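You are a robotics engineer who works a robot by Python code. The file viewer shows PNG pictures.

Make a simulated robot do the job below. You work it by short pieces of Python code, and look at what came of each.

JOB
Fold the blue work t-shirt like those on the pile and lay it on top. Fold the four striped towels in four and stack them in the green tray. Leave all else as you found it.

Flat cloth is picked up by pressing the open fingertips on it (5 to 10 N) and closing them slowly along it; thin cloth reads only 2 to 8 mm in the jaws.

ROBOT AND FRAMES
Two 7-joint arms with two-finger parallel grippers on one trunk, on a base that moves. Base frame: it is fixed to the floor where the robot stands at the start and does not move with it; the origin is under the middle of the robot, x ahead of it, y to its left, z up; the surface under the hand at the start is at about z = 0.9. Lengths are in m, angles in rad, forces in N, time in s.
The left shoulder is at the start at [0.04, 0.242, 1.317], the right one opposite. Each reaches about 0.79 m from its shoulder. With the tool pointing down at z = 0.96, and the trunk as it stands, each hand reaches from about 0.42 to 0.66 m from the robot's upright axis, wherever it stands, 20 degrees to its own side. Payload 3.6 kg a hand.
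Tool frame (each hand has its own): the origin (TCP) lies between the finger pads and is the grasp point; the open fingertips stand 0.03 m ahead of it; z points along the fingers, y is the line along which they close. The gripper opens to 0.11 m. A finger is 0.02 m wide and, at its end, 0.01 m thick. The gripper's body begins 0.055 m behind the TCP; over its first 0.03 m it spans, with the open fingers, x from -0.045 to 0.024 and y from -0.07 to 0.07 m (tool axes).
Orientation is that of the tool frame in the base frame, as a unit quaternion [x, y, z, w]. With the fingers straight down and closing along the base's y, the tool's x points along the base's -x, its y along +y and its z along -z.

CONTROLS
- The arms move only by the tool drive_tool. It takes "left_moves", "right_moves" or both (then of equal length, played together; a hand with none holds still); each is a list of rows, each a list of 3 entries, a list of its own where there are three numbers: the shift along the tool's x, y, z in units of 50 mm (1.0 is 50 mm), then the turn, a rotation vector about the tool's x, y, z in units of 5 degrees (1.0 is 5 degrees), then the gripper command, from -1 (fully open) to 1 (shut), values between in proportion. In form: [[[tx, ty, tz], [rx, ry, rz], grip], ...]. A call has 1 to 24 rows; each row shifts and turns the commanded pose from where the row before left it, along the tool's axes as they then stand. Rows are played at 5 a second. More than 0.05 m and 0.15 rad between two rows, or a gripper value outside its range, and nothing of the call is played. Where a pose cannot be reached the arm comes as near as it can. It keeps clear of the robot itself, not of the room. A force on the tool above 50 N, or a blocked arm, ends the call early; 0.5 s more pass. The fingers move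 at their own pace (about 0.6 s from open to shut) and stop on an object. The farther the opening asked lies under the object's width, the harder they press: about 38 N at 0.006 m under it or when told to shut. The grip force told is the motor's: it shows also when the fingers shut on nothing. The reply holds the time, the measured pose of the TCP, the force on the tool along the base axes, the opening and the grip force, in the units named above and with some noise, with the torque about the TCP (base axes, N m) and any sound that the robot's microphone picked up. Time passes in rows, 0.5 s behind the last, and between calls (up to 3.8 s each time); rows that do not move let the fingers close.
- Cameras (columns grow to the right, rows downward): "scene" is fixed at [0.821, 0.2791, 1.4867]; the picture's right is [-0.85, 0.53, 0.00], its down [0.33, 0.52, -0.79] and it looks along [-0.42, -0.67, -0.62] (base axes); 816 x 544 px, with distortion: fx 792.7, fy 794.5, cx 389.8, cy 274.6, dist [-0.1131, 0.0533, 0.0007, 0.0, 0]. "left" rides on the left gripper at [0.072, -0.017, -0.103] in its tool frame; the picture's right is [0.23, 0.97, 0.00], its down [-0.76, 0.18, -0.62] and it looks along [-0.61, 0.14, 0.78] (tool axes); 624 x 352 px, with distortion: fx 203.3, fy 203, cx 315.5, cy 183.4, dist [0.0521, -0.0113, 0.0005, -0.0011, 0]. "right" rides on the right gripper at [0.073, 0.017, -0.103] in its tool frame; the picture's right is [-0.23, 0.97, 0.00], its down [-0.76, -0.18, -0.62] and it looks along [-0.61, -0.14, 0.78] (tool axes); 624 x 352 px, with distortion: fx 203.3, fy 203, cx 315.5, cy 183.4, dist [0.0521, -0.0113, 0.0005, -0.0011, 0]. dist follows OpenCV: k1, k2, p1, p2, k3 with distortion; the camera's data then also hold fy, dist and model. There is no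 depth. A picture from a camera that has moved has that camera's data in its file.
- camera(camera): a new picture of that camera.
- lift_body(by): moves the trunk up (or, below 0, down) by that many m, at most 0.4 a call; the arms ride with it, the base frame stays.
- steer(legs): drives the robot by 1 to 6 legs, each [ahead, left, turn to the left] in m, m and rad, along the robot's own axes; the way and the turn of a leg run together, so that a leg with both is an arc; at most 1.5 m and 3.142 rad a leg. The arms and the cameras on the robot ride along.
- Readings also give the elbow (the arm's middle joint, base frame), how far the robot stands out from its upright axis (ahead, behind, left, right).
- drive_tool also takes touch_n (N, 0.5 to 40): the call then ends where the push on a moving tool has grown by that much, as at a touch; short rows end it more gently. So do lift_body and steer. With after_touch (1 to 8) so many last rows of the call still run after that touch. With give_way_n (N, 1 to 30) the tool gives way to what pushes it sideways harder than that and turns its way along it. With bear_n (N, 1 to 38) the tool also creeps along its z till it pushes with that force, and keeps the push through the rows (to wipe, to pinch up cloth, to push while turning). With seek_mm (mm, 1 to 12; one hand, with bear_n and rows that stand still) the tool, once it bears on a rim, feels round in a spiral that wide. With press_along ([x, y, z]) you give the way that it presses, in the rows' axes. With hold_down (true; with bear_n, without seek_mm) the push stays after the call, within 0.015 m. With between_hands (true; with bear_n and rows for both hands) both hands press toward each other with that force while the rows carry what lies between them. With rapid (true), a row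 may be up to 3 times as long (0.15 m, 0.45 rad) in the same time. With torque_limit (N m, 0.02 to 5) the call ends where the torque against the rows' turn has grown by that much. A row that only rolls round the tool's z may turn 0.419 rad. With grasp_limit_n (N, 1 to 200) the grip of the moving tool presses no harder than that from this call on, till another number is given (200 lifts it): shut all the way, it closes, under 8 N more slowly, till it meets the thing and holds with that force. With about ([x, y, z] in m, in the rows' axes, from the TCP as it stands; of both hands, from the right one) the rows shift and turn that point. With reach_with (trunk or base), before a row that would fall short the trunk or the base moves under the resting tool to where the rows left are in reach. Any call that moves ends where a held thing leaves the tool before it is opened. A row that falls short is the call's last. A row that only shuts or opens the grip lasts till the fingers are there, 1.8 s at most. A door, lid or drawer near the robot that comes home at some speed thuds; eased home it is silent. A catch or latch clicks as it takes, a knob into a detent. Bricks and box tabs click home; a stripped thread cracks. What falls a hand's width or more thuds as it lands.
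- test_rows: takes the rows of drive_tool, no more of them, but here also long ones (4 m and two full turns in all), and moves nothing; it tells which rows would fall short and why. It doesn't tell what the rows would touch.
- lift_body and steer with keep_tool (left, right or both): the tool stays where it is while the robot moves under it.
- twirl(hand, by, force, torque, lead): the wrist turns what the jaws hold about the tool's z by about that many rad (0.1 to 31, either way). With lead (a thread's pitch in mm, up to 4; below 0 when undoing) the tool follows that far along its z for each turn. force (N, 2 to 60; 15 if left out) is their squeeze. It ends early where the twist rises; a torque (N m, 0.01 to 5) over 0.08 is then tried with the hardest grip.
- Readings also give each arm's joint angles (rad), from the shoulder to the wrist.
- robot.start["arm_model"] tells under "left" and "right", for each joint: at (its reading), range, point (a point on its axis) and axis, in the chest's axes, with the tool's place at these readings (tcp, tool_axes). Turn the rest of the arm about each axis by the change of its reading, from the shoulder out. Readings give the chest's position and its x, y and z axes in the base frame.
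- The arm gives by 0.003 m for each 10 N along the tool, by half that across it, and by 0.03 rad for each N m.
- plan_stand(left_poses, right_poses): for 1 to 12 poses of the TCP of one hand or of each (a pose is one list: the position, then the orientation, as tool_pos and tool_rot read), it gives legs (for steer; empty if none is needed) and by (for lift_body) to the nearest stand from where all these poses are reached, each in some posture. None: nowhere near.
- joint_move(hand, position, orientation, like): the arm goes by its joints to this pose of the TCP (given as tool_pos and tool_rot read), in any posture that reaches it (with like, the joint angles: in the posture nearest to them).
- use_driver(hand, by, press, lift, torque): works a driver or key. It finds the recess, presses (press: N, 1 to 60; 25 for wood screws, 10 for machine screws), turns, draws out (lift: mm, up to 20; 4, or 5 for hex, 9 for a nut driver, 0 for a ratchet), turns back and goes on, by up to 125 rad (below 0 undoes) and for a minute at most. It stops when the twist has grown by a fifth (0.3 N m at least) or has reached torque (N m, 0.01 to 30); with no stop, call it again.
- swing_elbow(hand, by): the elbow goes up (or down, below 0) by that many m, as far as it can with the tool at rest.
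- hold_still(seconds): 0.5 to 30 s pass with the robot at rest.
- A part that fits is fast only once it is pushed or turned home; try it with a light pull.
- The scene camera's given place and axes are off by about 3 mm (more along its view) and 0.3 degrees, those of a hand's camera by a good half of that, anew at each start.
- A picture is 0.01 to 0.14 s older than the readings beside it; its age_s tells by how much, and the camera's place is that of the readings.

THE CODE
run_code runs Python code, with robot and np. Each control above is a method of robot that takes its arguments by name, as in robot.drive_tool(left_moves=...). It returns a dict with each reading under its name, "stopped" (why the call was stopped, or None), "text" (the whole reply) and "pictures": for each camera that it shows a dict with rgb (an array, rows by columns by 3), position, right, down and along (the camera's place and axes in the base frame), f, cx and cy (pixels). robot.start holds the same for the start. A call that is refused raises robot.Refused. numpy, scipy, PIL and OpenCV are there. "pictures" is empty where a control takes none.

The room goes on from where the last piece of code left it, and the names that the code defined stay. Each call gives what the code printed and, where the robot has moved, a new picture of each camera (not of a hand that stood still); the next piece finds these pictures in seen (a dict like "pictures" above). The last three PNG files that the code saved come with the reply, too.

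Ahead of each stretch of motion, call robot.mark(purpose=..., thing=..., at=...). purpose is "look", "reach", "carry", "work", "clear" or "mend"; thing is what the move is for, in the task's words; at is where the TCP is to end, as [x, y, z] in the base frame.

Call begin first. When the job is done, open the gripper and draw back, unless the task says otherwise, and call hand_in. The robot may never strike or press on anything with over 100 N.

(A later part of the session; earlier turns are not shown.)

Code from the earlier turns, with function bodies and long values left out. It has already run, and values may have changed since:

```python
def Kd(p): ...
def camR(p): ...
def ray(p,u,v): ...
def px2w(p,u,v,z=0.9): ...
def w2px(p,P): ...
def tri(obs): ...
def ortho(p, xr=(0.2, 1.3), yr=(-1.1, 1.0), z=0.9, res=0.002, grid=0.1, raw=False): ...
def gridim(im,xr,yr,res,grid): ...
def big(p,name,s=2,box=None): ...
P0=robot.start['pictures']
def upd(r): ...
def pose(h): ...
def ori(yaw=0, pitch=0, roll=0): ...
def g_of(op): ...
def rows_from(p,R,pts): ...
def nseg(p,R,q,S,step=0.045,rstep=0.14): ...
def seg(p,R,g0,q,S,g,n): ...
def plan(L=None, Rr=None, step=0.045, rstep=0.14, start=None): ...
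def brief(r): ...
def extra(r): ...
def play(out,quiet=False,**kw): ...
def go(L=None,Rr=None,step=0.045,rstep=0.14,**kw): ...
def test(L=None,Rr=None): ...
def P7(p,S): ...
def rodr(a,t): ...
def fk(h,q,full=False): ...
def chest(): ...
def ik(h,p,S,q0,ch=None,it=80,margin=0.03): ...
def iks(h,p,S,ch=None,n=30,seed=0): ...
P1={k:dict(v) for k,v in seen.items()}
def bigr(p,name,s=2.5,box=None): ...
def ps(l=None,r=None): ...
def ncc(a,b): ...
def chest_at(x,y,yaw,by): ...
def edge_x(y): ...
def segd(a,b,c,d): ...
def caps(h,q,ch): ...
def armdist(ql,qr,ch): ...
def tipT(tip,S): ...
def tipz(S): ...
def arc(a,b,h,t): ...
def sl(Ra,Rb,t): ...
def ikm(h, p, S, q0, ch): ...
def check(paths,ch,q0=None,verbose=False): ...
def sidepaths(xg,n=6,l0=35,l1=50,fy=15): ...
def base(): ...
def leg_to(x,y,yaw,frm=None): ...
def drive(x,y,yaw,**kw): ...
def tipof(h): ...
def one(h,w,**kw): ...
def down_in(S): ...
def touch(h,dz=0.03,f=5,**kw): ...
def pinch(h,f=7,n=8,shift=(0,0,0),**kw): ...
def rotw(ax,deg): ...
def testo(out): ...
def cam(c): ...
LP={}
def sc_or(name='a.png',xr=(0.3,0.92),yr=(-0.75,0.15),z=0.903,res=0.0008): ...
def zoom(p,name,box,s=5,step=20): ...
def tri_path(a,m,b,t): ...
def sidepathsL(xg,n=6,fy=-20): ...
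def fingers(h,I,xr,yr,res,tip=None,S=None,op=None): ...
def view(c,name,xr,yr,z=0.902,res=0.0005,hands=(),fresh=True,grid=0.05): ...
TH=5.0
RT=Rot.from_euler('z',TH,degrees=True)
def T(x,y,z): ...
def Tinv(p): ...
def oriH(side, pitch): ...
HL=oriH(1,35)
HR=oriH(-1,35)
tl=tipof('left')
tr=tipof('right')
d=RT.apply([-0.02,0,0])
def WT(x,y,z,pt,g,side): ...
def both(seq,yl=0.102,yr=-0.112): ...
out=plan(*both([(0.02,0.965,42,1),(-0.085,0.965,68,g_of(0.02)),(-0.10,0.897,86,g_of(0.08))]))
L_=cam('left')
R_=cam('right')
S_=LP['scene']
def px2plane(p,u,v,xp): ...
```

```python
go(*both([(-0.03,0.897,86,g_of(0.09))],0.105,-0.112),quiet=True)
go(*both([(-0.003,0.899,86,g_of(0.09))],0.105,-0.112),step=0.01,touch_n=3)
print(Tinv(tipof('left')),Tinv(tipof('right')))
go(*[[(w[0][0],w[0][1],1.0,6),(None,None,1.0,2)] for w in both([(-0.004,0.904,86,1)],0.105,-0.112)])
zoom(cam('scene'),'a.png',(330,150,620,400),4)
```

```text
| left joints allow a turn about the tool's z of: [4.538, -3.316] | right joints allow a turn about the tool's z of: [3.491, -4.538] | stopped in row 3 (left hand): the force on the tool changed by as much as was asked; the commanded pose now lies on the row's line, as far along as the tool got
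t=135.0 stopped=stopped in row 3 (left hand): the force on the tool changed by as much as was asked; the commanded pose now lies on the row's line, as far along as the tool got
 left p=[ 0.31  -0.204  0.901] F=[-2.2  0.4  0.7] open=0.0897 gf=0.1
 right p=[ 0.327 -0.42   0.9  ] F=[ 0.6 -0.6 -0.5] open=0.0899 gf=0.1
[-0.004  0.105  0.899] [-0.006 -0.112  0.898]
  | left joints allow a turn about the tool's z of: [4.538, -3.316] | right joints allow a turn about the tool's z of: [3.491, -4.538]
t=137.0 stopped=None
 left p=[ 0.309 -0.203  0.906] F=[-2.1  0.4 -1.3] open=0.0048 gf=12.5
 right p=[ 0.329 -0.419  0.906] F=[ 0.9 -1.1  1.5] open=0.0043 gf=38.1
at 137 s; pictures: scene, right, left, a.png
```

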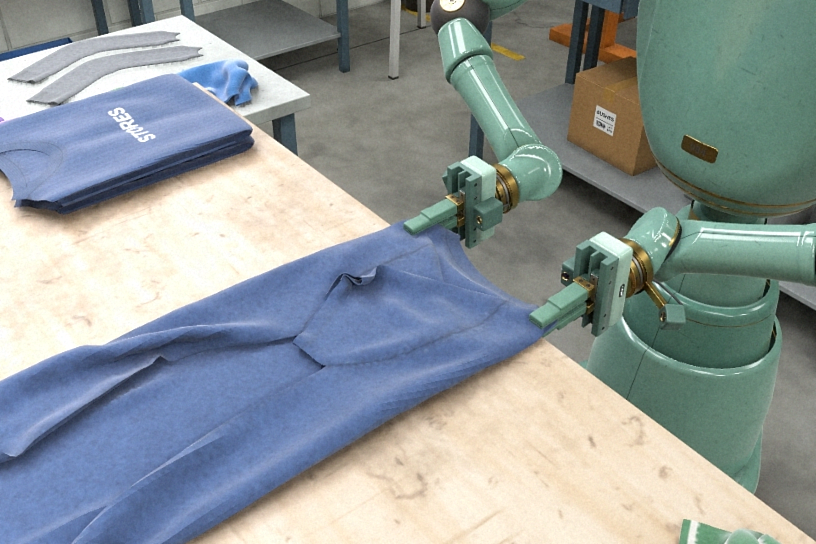

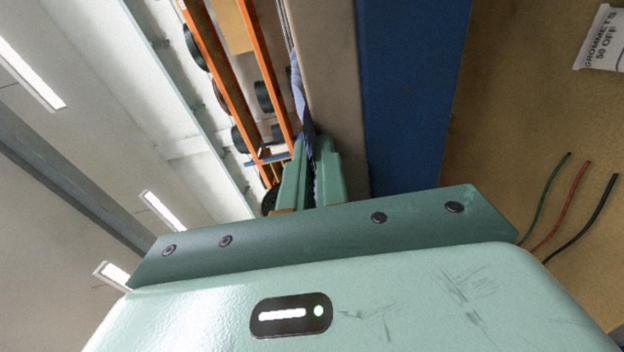

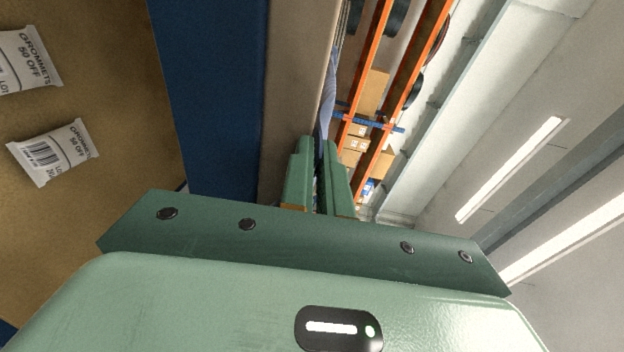

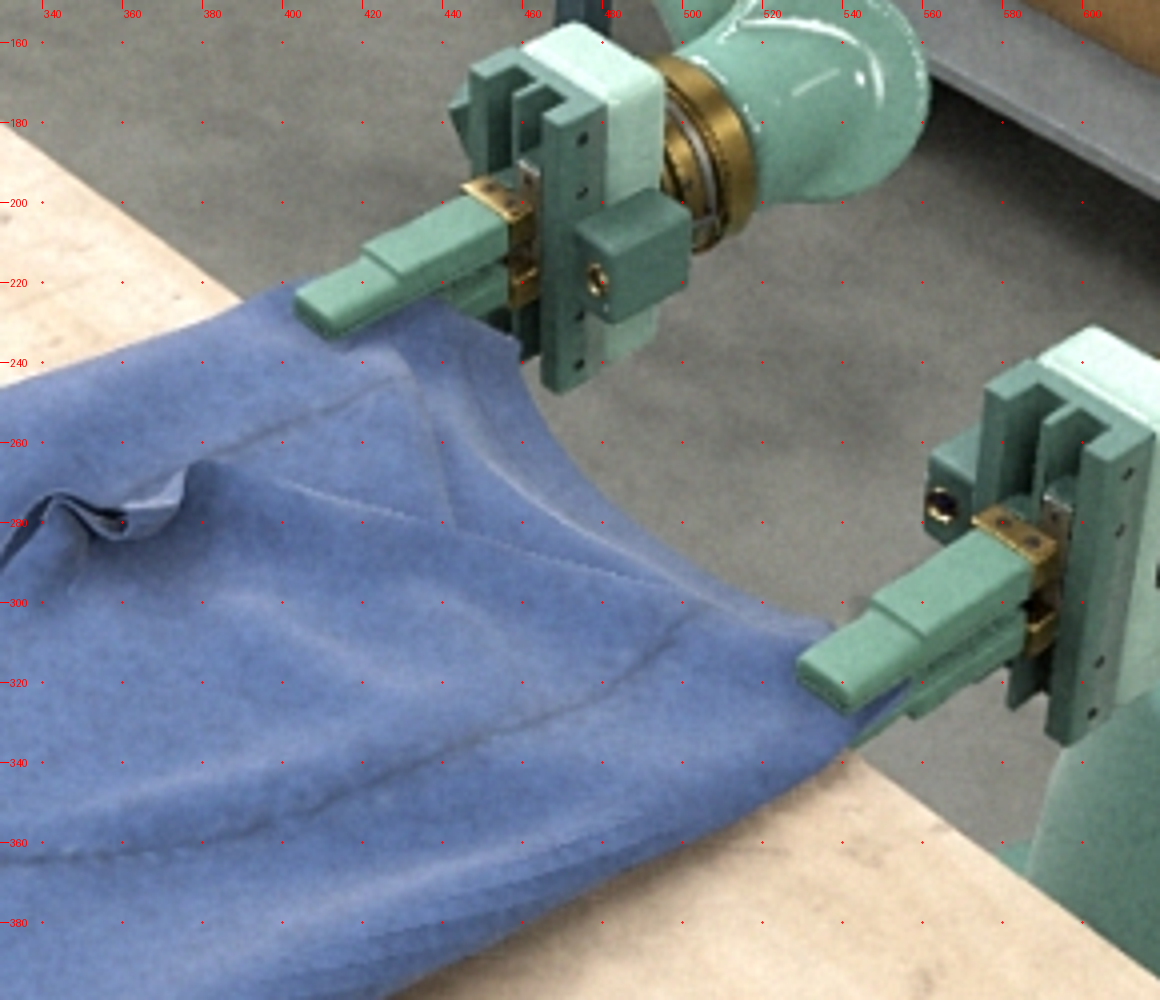

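```python
YL,YR=0.106,-0.113
robot.mark(purpose='work',thing='fold the blue t-shirt in half',at=list(T(-0.13,YL,1.2)))
out=plan(*both([(-0.03,0.92,84,1),(-0.085,0.99,72,1),(-0.12,1.09,58,1),(-0.13,1.19,45,1)],YL,YR),step=0.025)
print(len(out['left']))
if testo(out): play(out)
def orthoT(p,xr,yr,z=0.903,res=0.0008,grid=0.05):
    q=dict(p);q['position']=Tinv(p['position'])
    for k in('right','down','along'): q[k]=RT.inv().apply(p[k])
    return ortho(q,xr,yr,z,res,grid)
def scT(name='a.png',xr=(-0.12,0.58),yr=(-0.45,0.4),z=0.903,res=0.0008): orthoT(cam('scene'),xr,yr,z,res).save(name)
scT()
```

```text
16
every row is in reach
  | left joints allow a turn about the tool's z of: [4.014, -2.269] | right joints allow a turn about the tool's z of: [2.269, -4.014]
t=141.2 stopped=None
 left p=[ 0.193 -0.21   1.21 ] F=[-0.3  0.1 -0.9] open=0.0046 gf=11.7
 right p=[ 0.213 -0.431  1.212] F=[ 0.4  0.1 -0.4] open=0.0043 gf=38.5
at 142 s; pictures: scene, right, left, a.png
```

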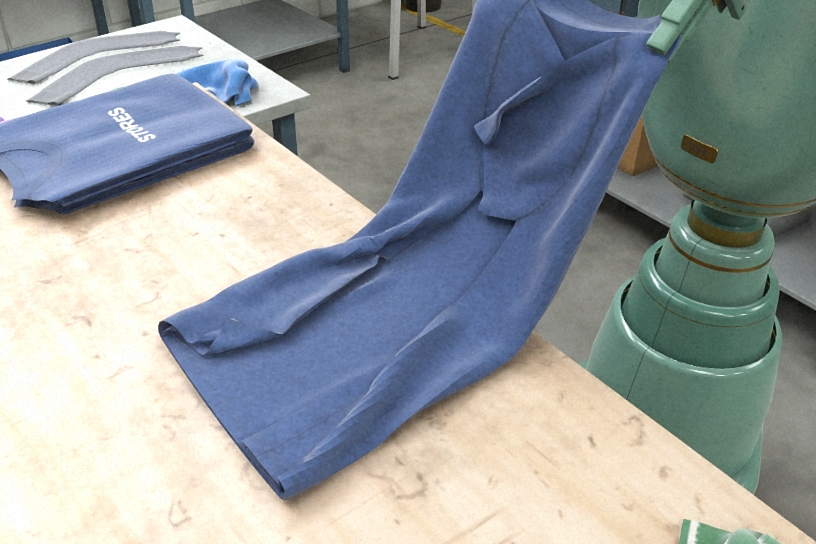

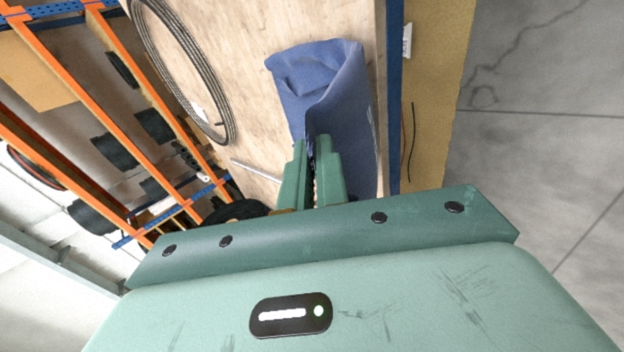

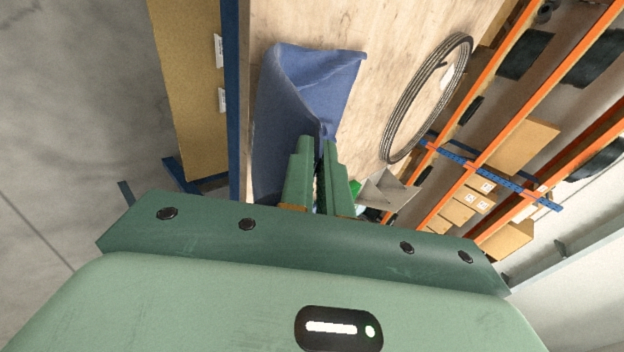

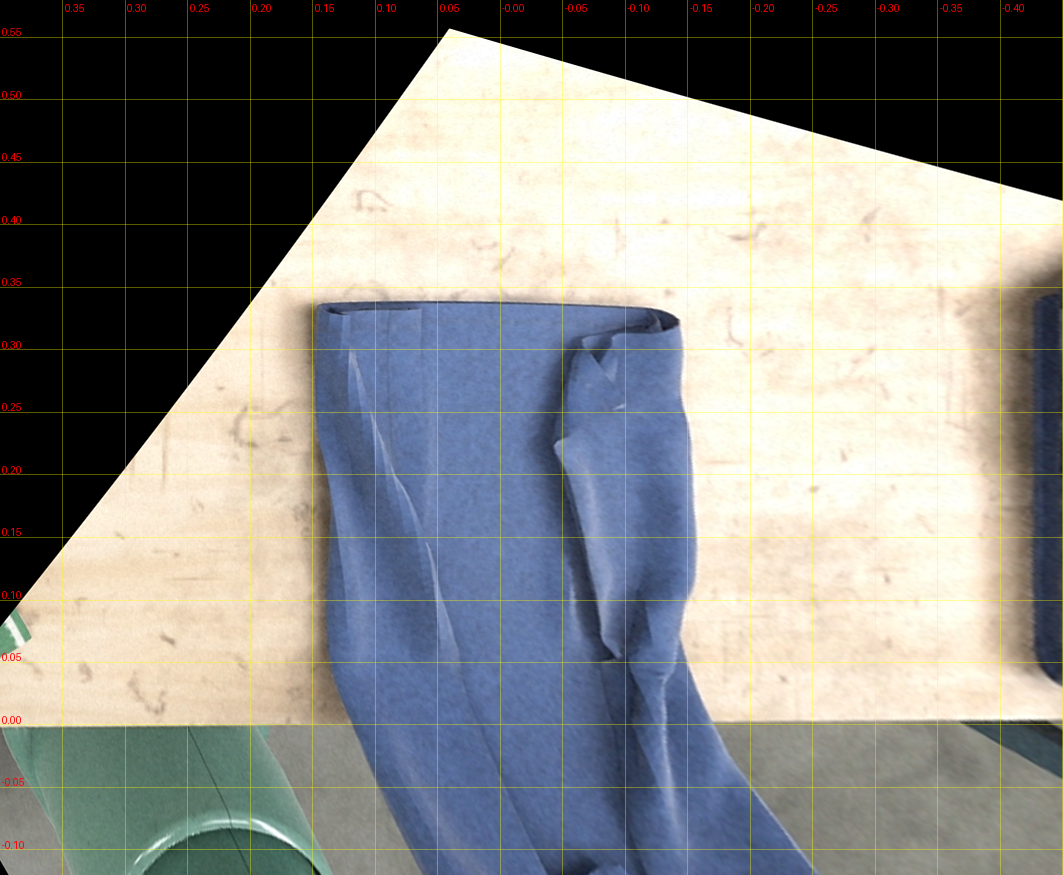

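```python
out=plan(*both([(-0.163,1.236,45,1)],YL,YR),step=0.02)
if testo(out): play(out)
scT()
```

```text
every row is in reach
  | left joints allow a turn about the tool's z of: [4.189, -2.443] | right joints allow a turn about the tool's z of: [2.443, -4.189]
t=144.5 stopped=None
 left p=[ 0.161 -0.215  1.257] F=[-0.2  0.1 -0.6] open=0.0046 gf=11.7
 right p=[ 0.18  -0.433  1.256] F=[ 0.7  0.2 -0.8] open=0.0043 gf=37.8
at 146 s; pictures: scene, right, left, a.png
```

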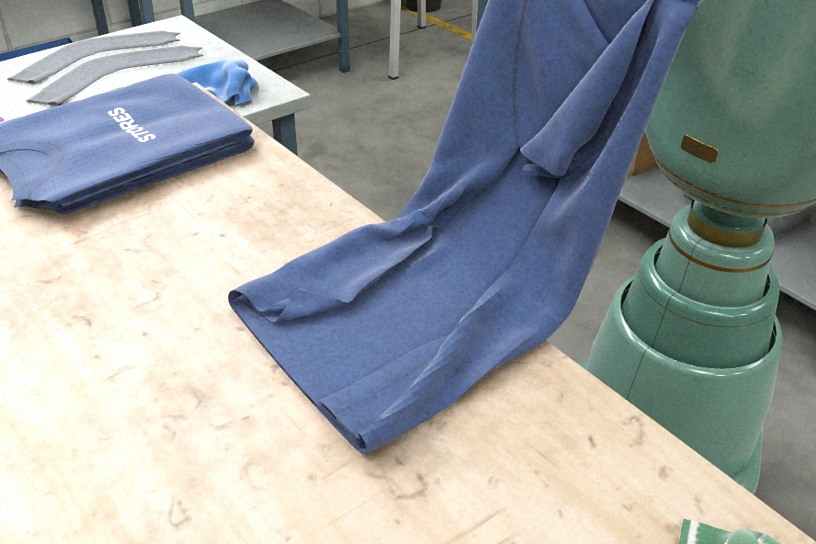

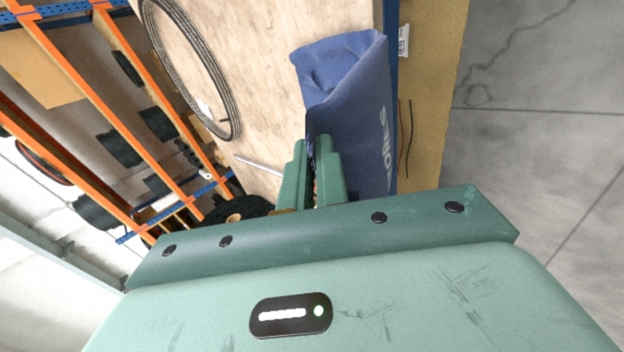

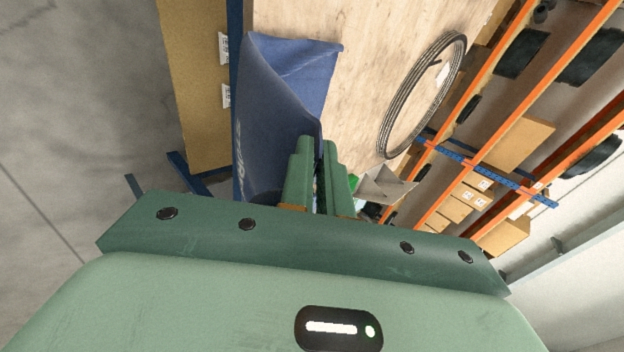

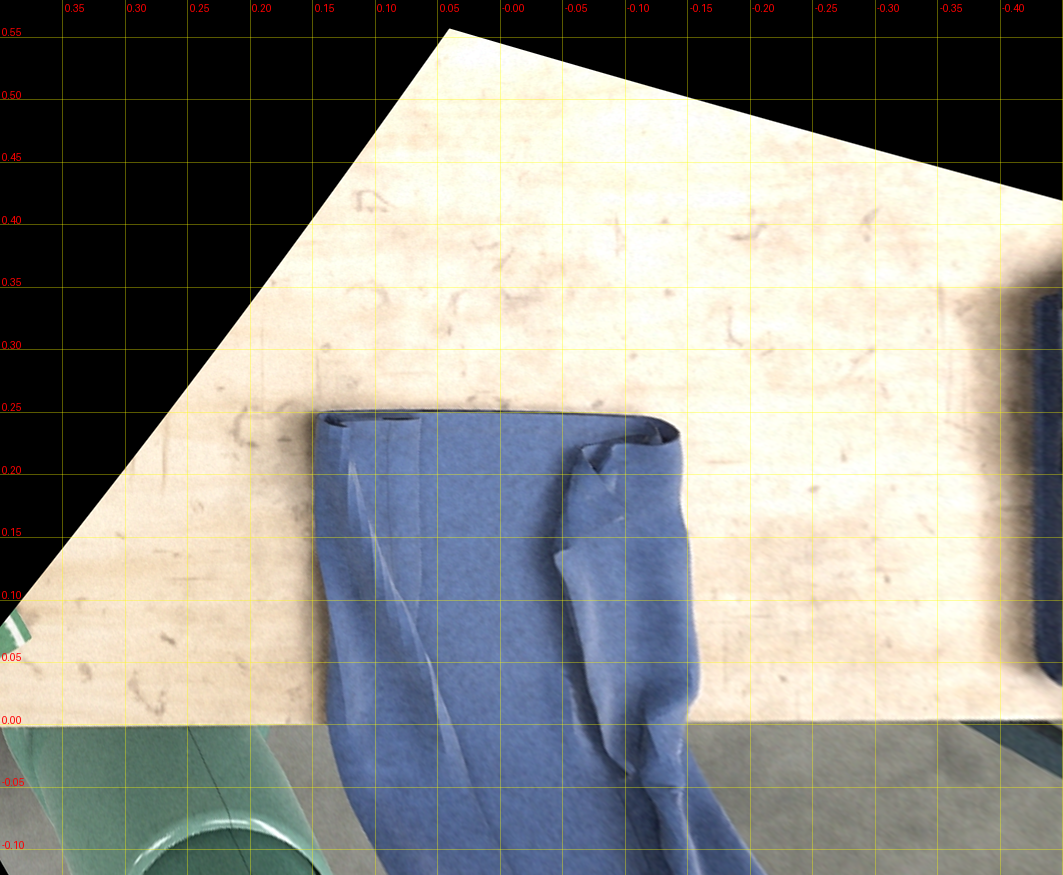

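```python
out=plan(*both([(-0.05,1.215,33,1),(0.03,1.133,27,1),(0.095,1.068,27,1)],YL,YR),step=0.025)
if testo(out): play(out)
scT()
```

```text
every row is in reach
  | left joints allow a turn about the tool's z of: [2.618, -3.84] | right joints allow a turn about the tool's z of: [3.84, -2.618]
t=149.8 stopped=None
 left p=[ 0.425 -0.192  1.096] F=[-0.4 -0.2 -0.3] open=0.0046 gf=12.3
 right p=[ 0.444 -0.41   1.097] F=[ 0.4 -0.2 -0.1] open=0.0043 gf=37.9
at 151 s; pictures: scene, right, left, a.png
```

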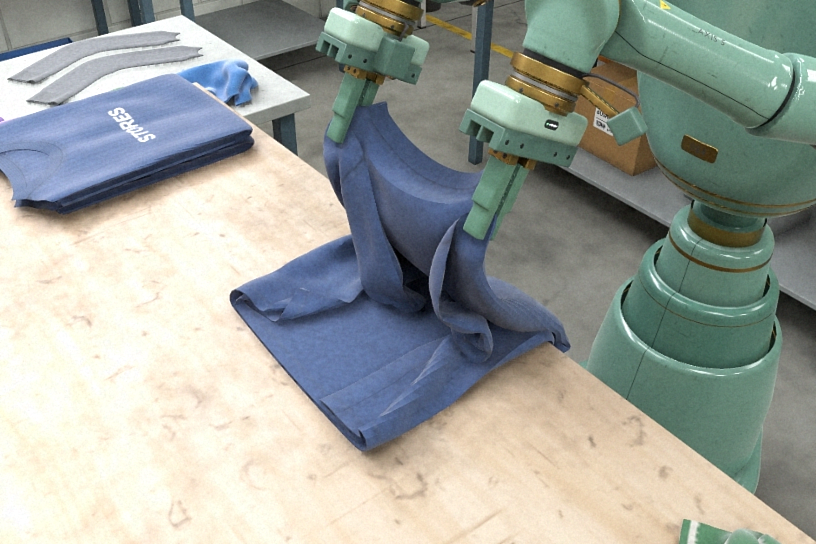

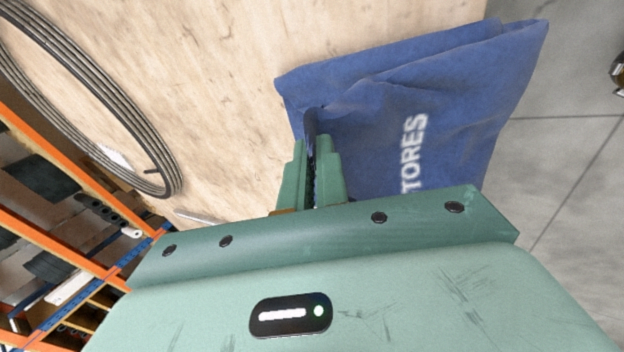

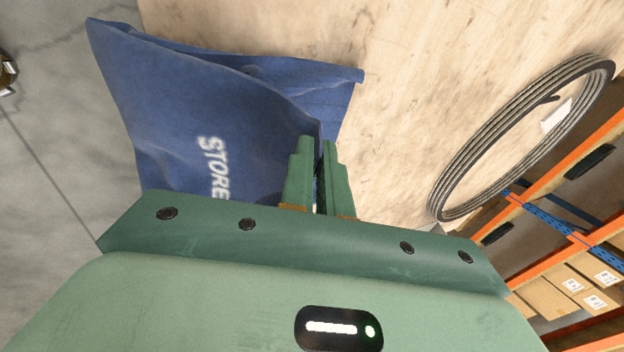

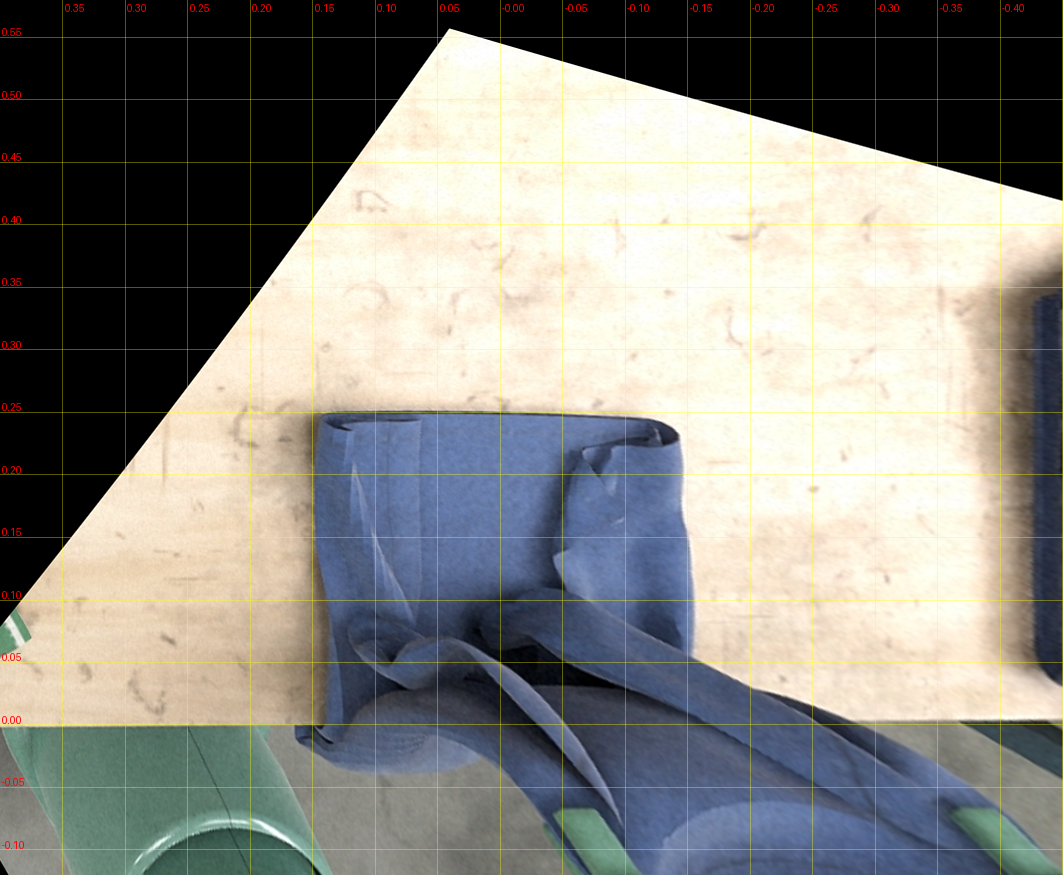

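```python
b=T(-0.28,0,0);r=drive(b[0],b[1],TH,keep_tool='both')
YL,YR=0.112,-0.114
out=plan(*both([(0.165,1.003,5,1),(0.228,0.948,-22,1)],YL,YR),step=0.02,rstep=0.1)
if testo(out): play(out)
scT()
```

```text
t=158.0 stopped=None
 left p=[ 0.426 -0.192  1.096] F=[ 0.   0.  -0.3] open=0.0046 gf=11.7
 right p=[ 0.445 -0.409  1.097] F=[ 0.4  0.1 -0.2] open=0.0043 gf=38.7
 base [ 0.077 -0.33 ] 5.1
every row is in reach
  | left joints allow a turn about the tool's z of: [3.491, -3.316] | right joints allow a turn about the tool's z of: [3.316, -3.491]
t=161.0 stopped=None
 left p=[ 0.582 -0.173  0.976] F=[-0.1 -0.4 -0.1] open=0.0045 gf=11.5
 right p=[ 0.602 -0.398  0.976] F=[-0.6  0.2 -0.2] open=0.0043 gf=37.5
at 162 s; pictures: scene, right, left, a.png
```

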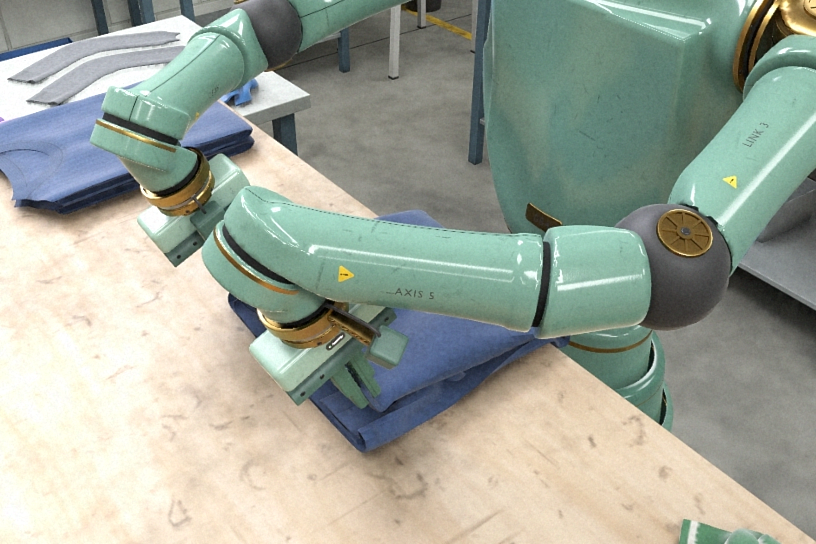

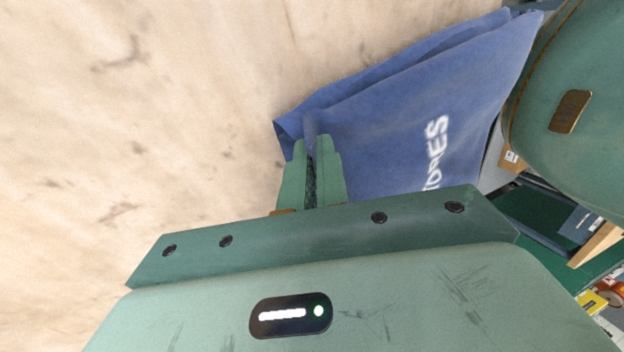

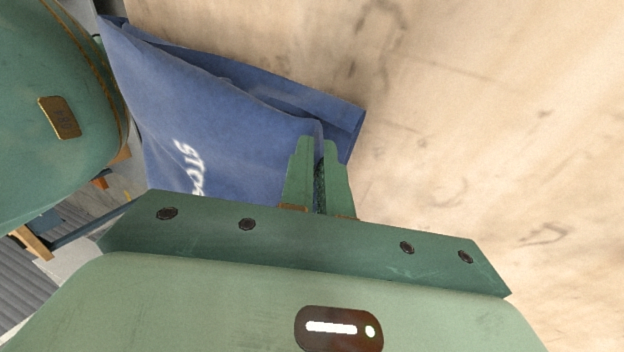

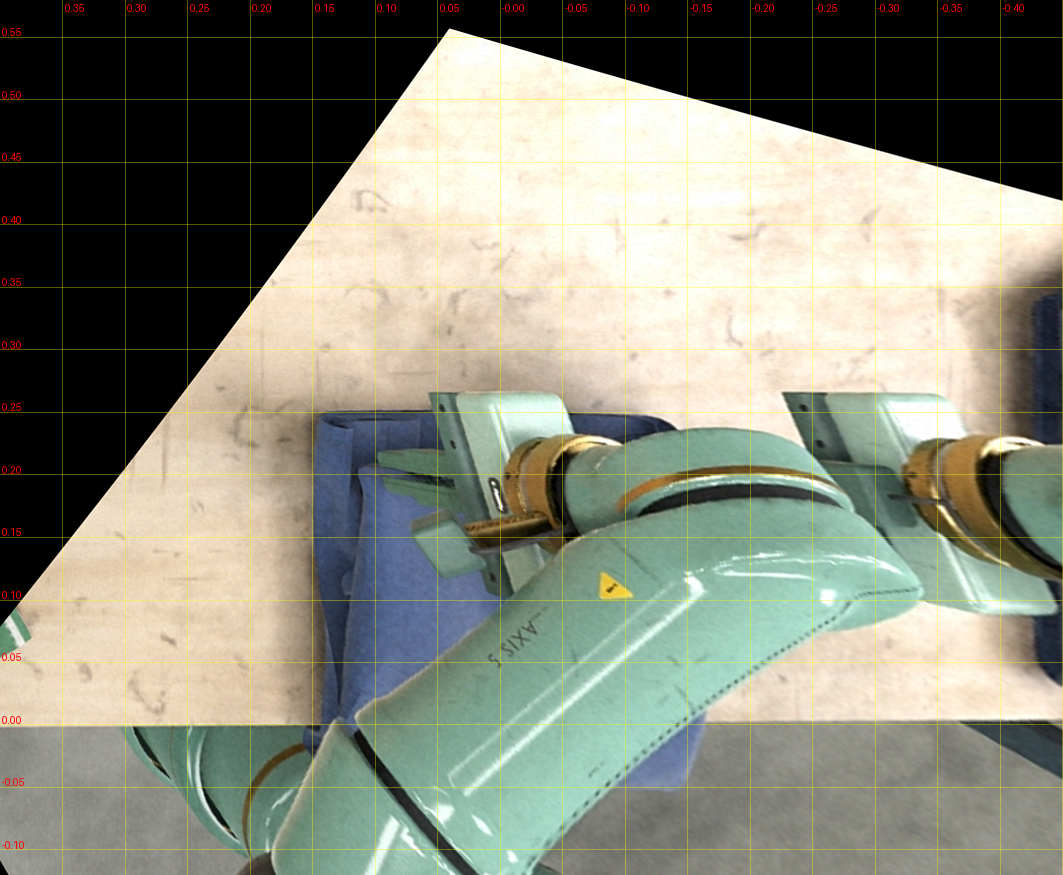

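```python
go(*both([(0.235,0.936,-24,1)],YL,YR),step=0.01,quiet=True)
robot.mark(purpose='clear',thing='shoulders of the blue t-shirt',at=list(T(0.2,YL,1.03)))
Lw,Rw=both([(0.238,0.937,-24,g_of(0.018)),(0.295,0.937,-12,g_of(0.018)),(0.30,0.975,-5,g_of(0.018))],YL,YR)
Lw[0]=Lw[0]+(3,)
out=plan(Lw,Rw,step=0.015)
if testo(out): play(out)
out=plan(*both([(0.25,1.05,25,g_of(0.03))],0.125,-0.125))
if testo(out): play(out)
b=T(-0.60,0,0);r=drive(b[0],b[1],TH)
scT()
```

```text
every row is in reach
  | left joints allow a turn about the tool's z of: [3.142, -3.491] | right joints allow a turn about the tool's z of: [3.491, -3.142]
t=171.3 stopped=None
 left p=[ 0.645 -0.166  1.005] F=[ 0.4  0.3 -0.5] open=0.0176 gf=0.0
 right p=[ 0.665 -0.393  1.004] F=[ 0.  -0.2 -0.1] open=0.0176 gf=0.0
every row is in reach
  | left joints allow a turn about the tool's z of: [3.665, -2.618] | right joints allow a turn about the tool's z of: [2.618, -3.665]
t=172.5 stopped=None
 left p=[ 0.578 -0.16   1.077] F=[ 0.1 -0.1 -0.6] open=0.0297 gf=0.0
 right p=[ 0.6   -0.408  1.078] F=[ 0.7  0.5 -0.3] open=0.0295 gf=0.0
t=174.9 stopped=None
 left p=[ 0.261 -0.187  1.077] F=[ 0.1 -0.1 -0.3] open=0.0297 gf=0.0
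 right p=[ 0.283 -0.434  1.078] F=[ 0.2  0.  -0.1] open=0.0295 gf=0.1
 base [-0.238 -0.364] 5.1
at 175 s; pictures: scene, right, left, a.png
```

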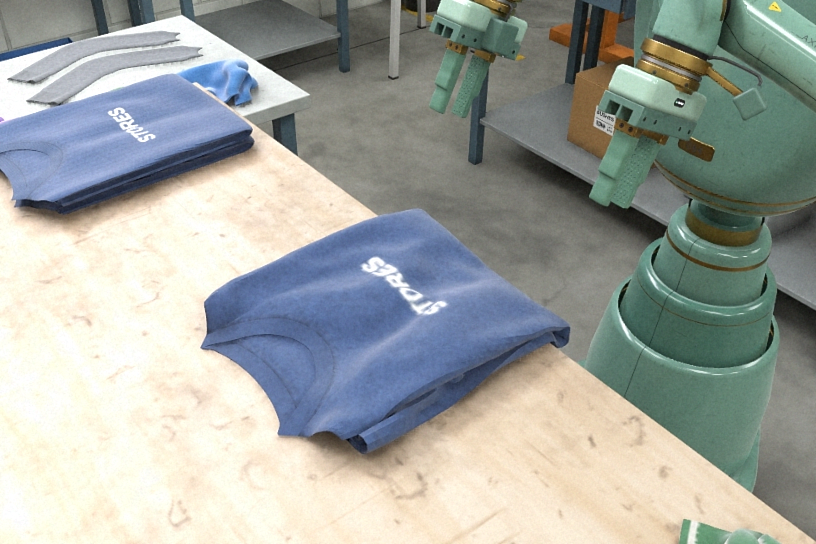

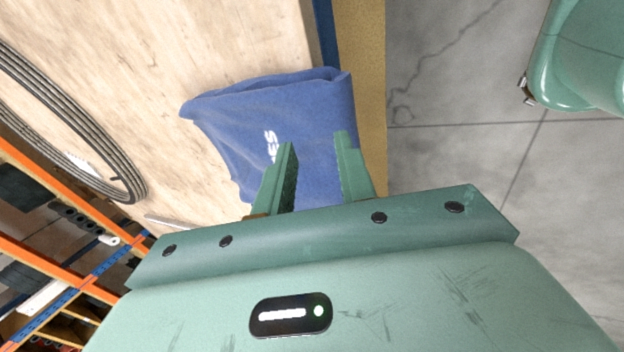

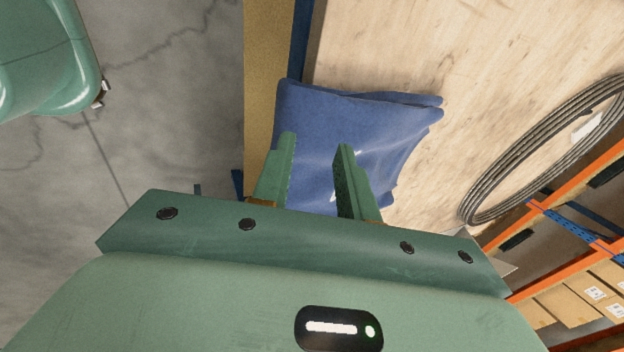

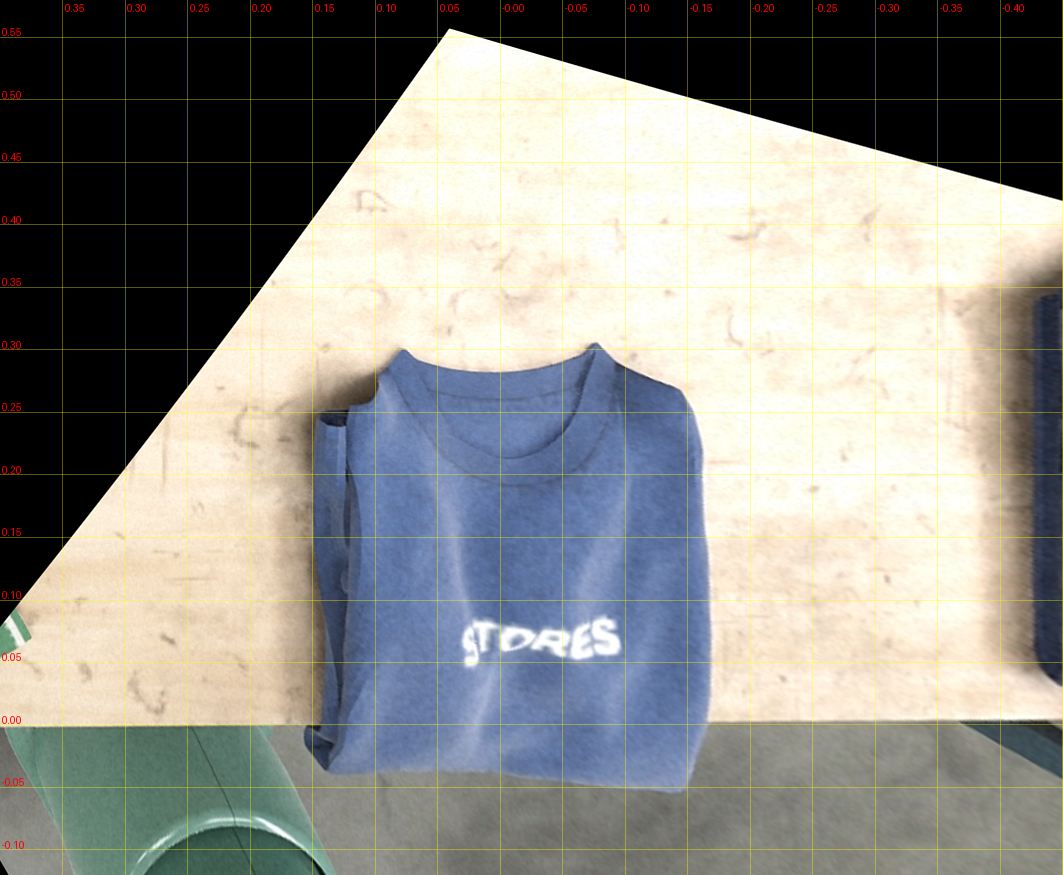

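```python
robot.mark(purpose='reach',thing='overhanging fold of the blue t-shirt',at=list(T(-0.035,0.1,0.9)))
out=plan(*both([(-0.105,0.97,62,g_of(0.07)),(-0.105,0.897,86,g_of(0.10))],0.10,-0.10))
if testo(out): play(out)
L_=cam('left');R_=cam('right');S_=cam('scene')
zoom(L_,'a.png',(220,20,420,230),4.5);zoom(R_,'b.png',(220,20,420,230),4.5);zoom(S_,'c.png',(330,150,620,400),4)
```

```text
every row is in reach
  | left joints allow a turn about the tool's z of: [4.887, -3.316] | right joints allow a turn about the tool's z of: [3.316, -4.887]
t=177.1 stopped=None
 left p=[ 0.21  -0.217  0.899] F=[-0.4  0.2 -0.2] open=0.0997 gf=0.1
 right p=[ 0.228 -0.416  0.898] F=[ 0.7 -0.5 -0.5] open=0.0995 gf=0.1
at 177 s; pictures: scene, right, left, a.png, b.png, c.png
```

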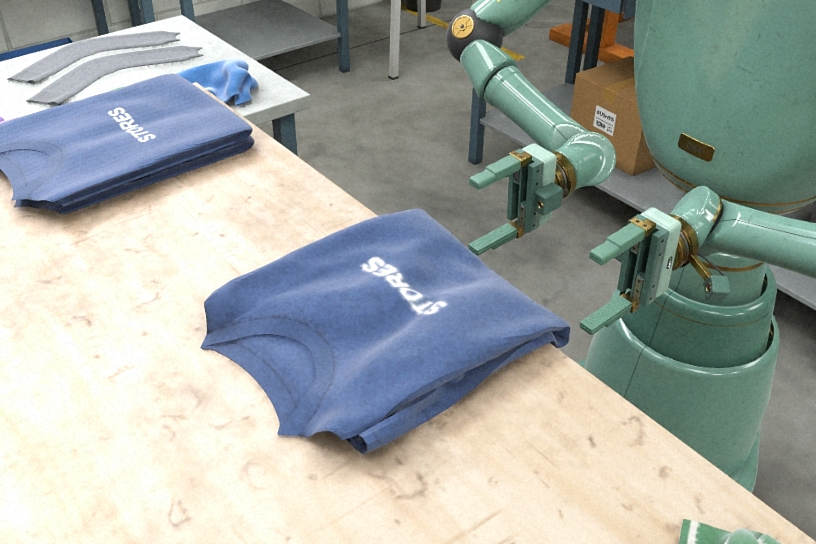

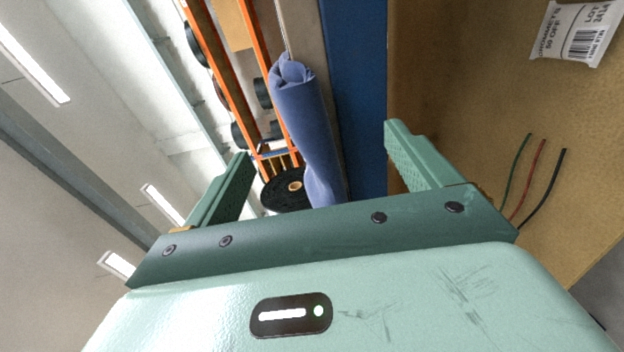

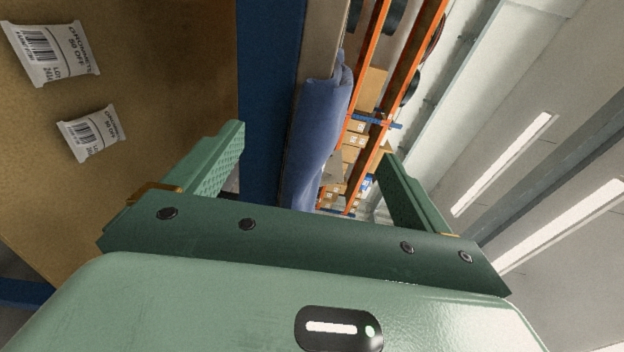

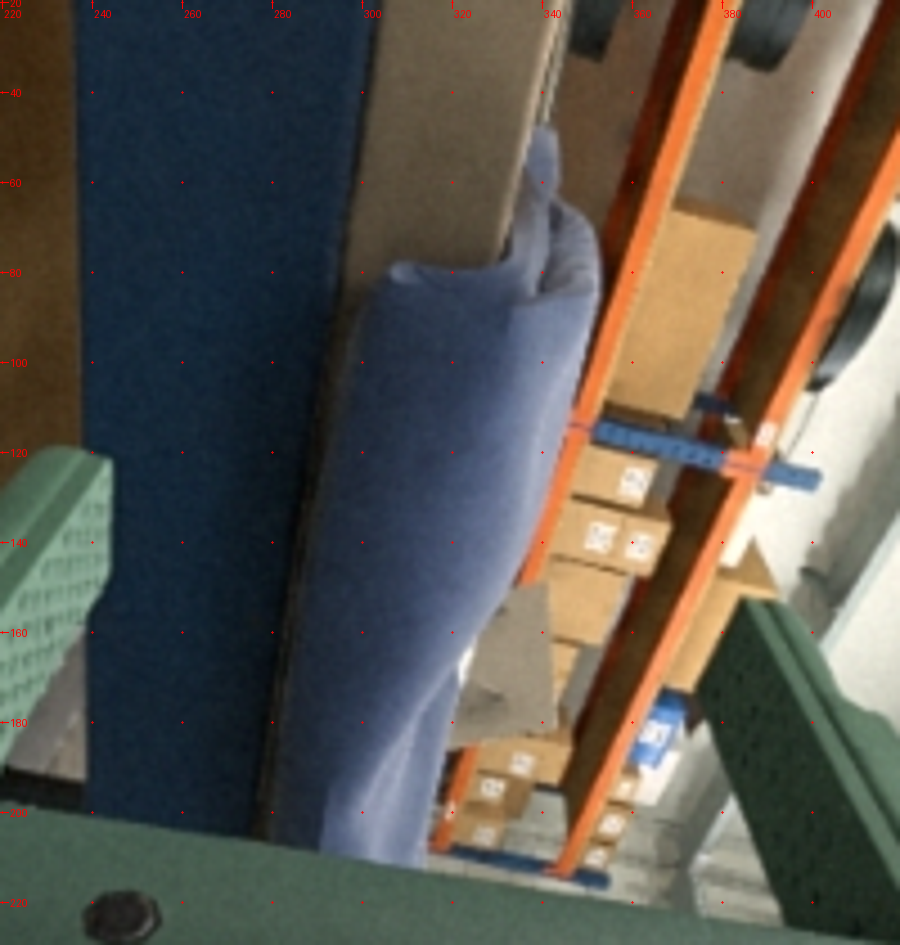

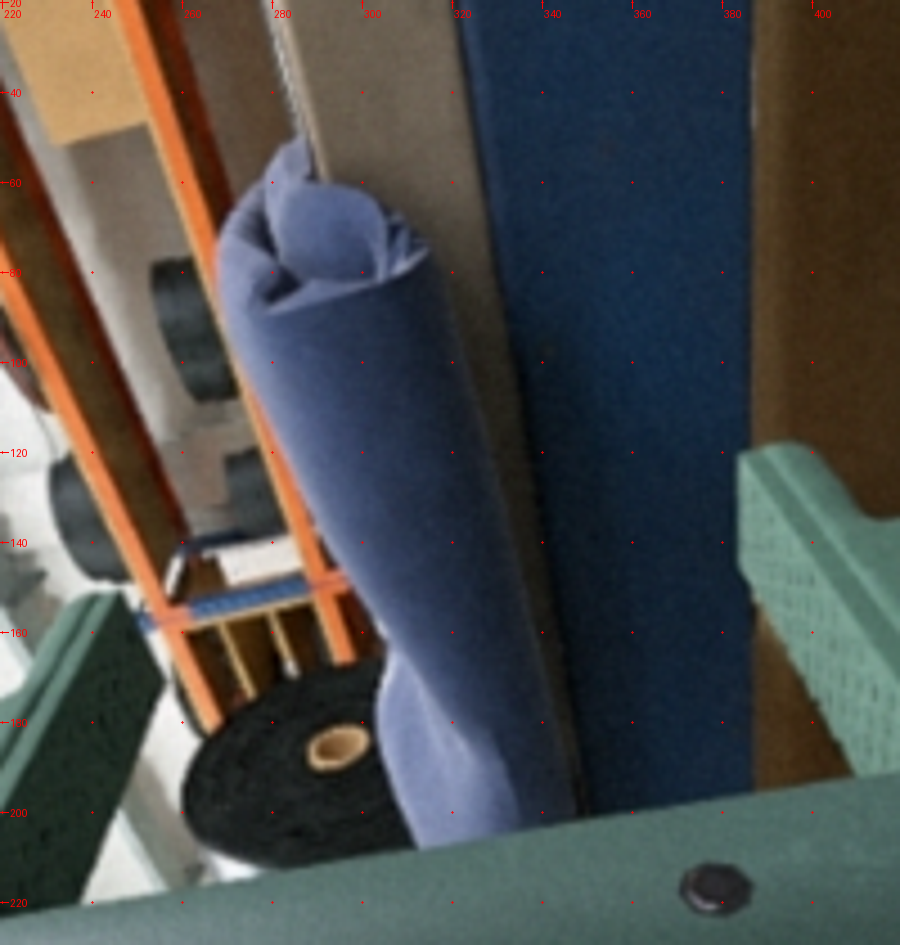

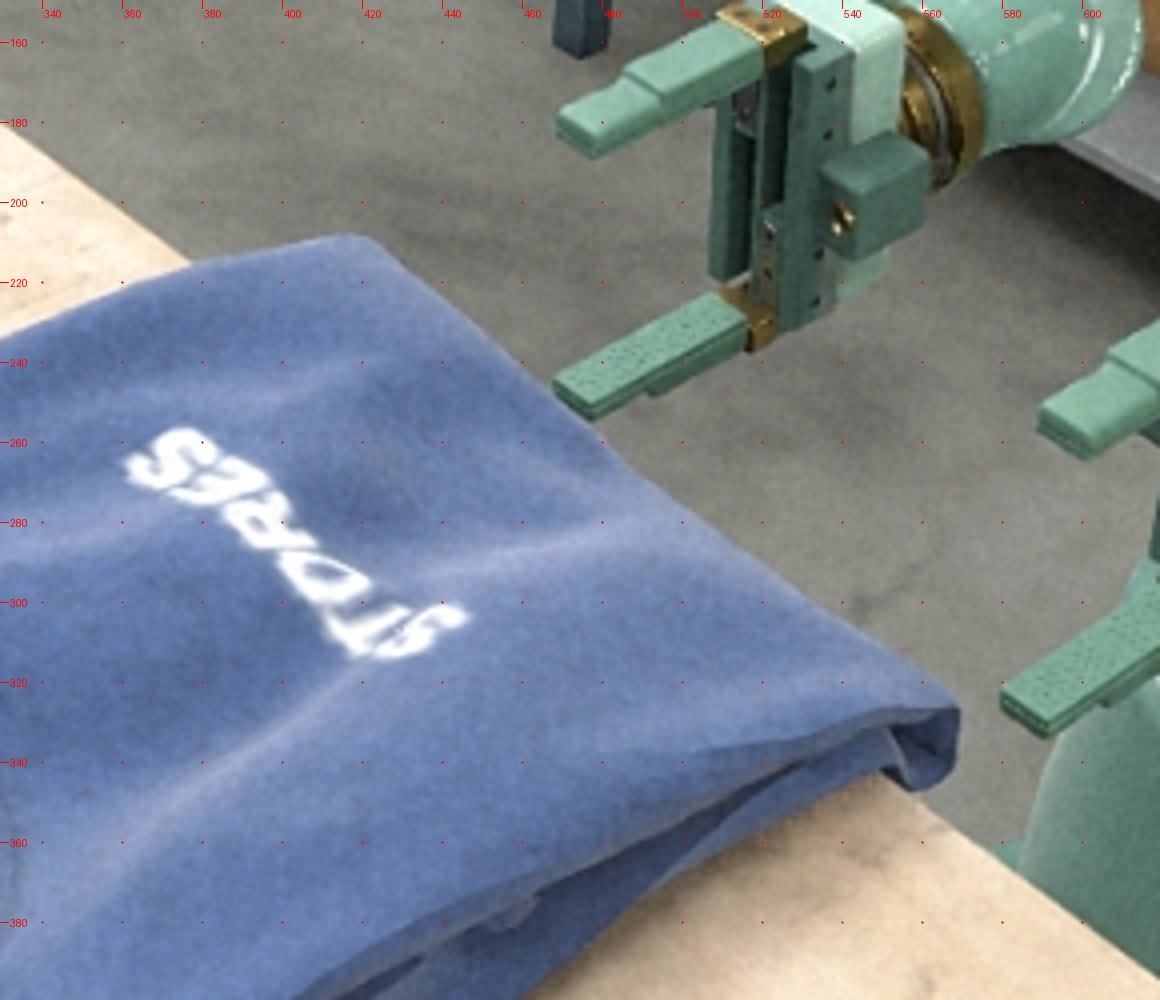

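```python
YL,YR=0.10,-0.10
go(*both([(-0.0055,0.898,86,g_of(0.10))],YL,YR),step=0.03,quiet=True)
go(*[[(w[0][0],w[0][1],1.0,6),(None,None,1.0,3)] for w in both([(-0.0055,0.908,86,1)],YL,YR)])
orthoT(cam('scene'),(-0.15,0.5),(-0.95,0.2),0.932,0.001).save('a.png')
print('side leg foot',px2w(P0['right'],146,24,0))
for z in(0.7,0.75,0.8,0.85): print(z,px2w(P1['scene'],310,95,z),px2w(P1['scene'],181,15,z))
zoom(LP['scene'],'b.png',(330,150,620,400),4)
```

```text
| left joints allow a turn about the tool's z of: [4.538, -3.316] | right joints allow a turn about the tool's z of: [3.316, -4.538]
t=180.4 stopped=None
 left p=[ 0.309 -0.208  0.909] F=[-0.7 -0.2  0. ] open=0.0078 gf=35.6
 right p=[ 0.326 -0.408  0.91 ] F=[0.7 0.1 0.2] open=0.0090 gf=37.6
side leg foot [ 0.208 -1.092  0.   ]
0.7 [ 0.087 -1.236  0.7  ] [ 0.152 -1.914  0.7  ]
0.75 [ 0.133 -1.14   0.75 ] [ 0.195 -1.775  0.75 ]
0.8 [ 0.18  -1.044  0.8  ] [ 0.237 -1.635  0.8  ]
0.85 [ 0.227 -0.947  0.85 ] [ 0.28  -1.496  0.85 ]
at 181 s; pictures: scene, right, left, a.png, b.png
```

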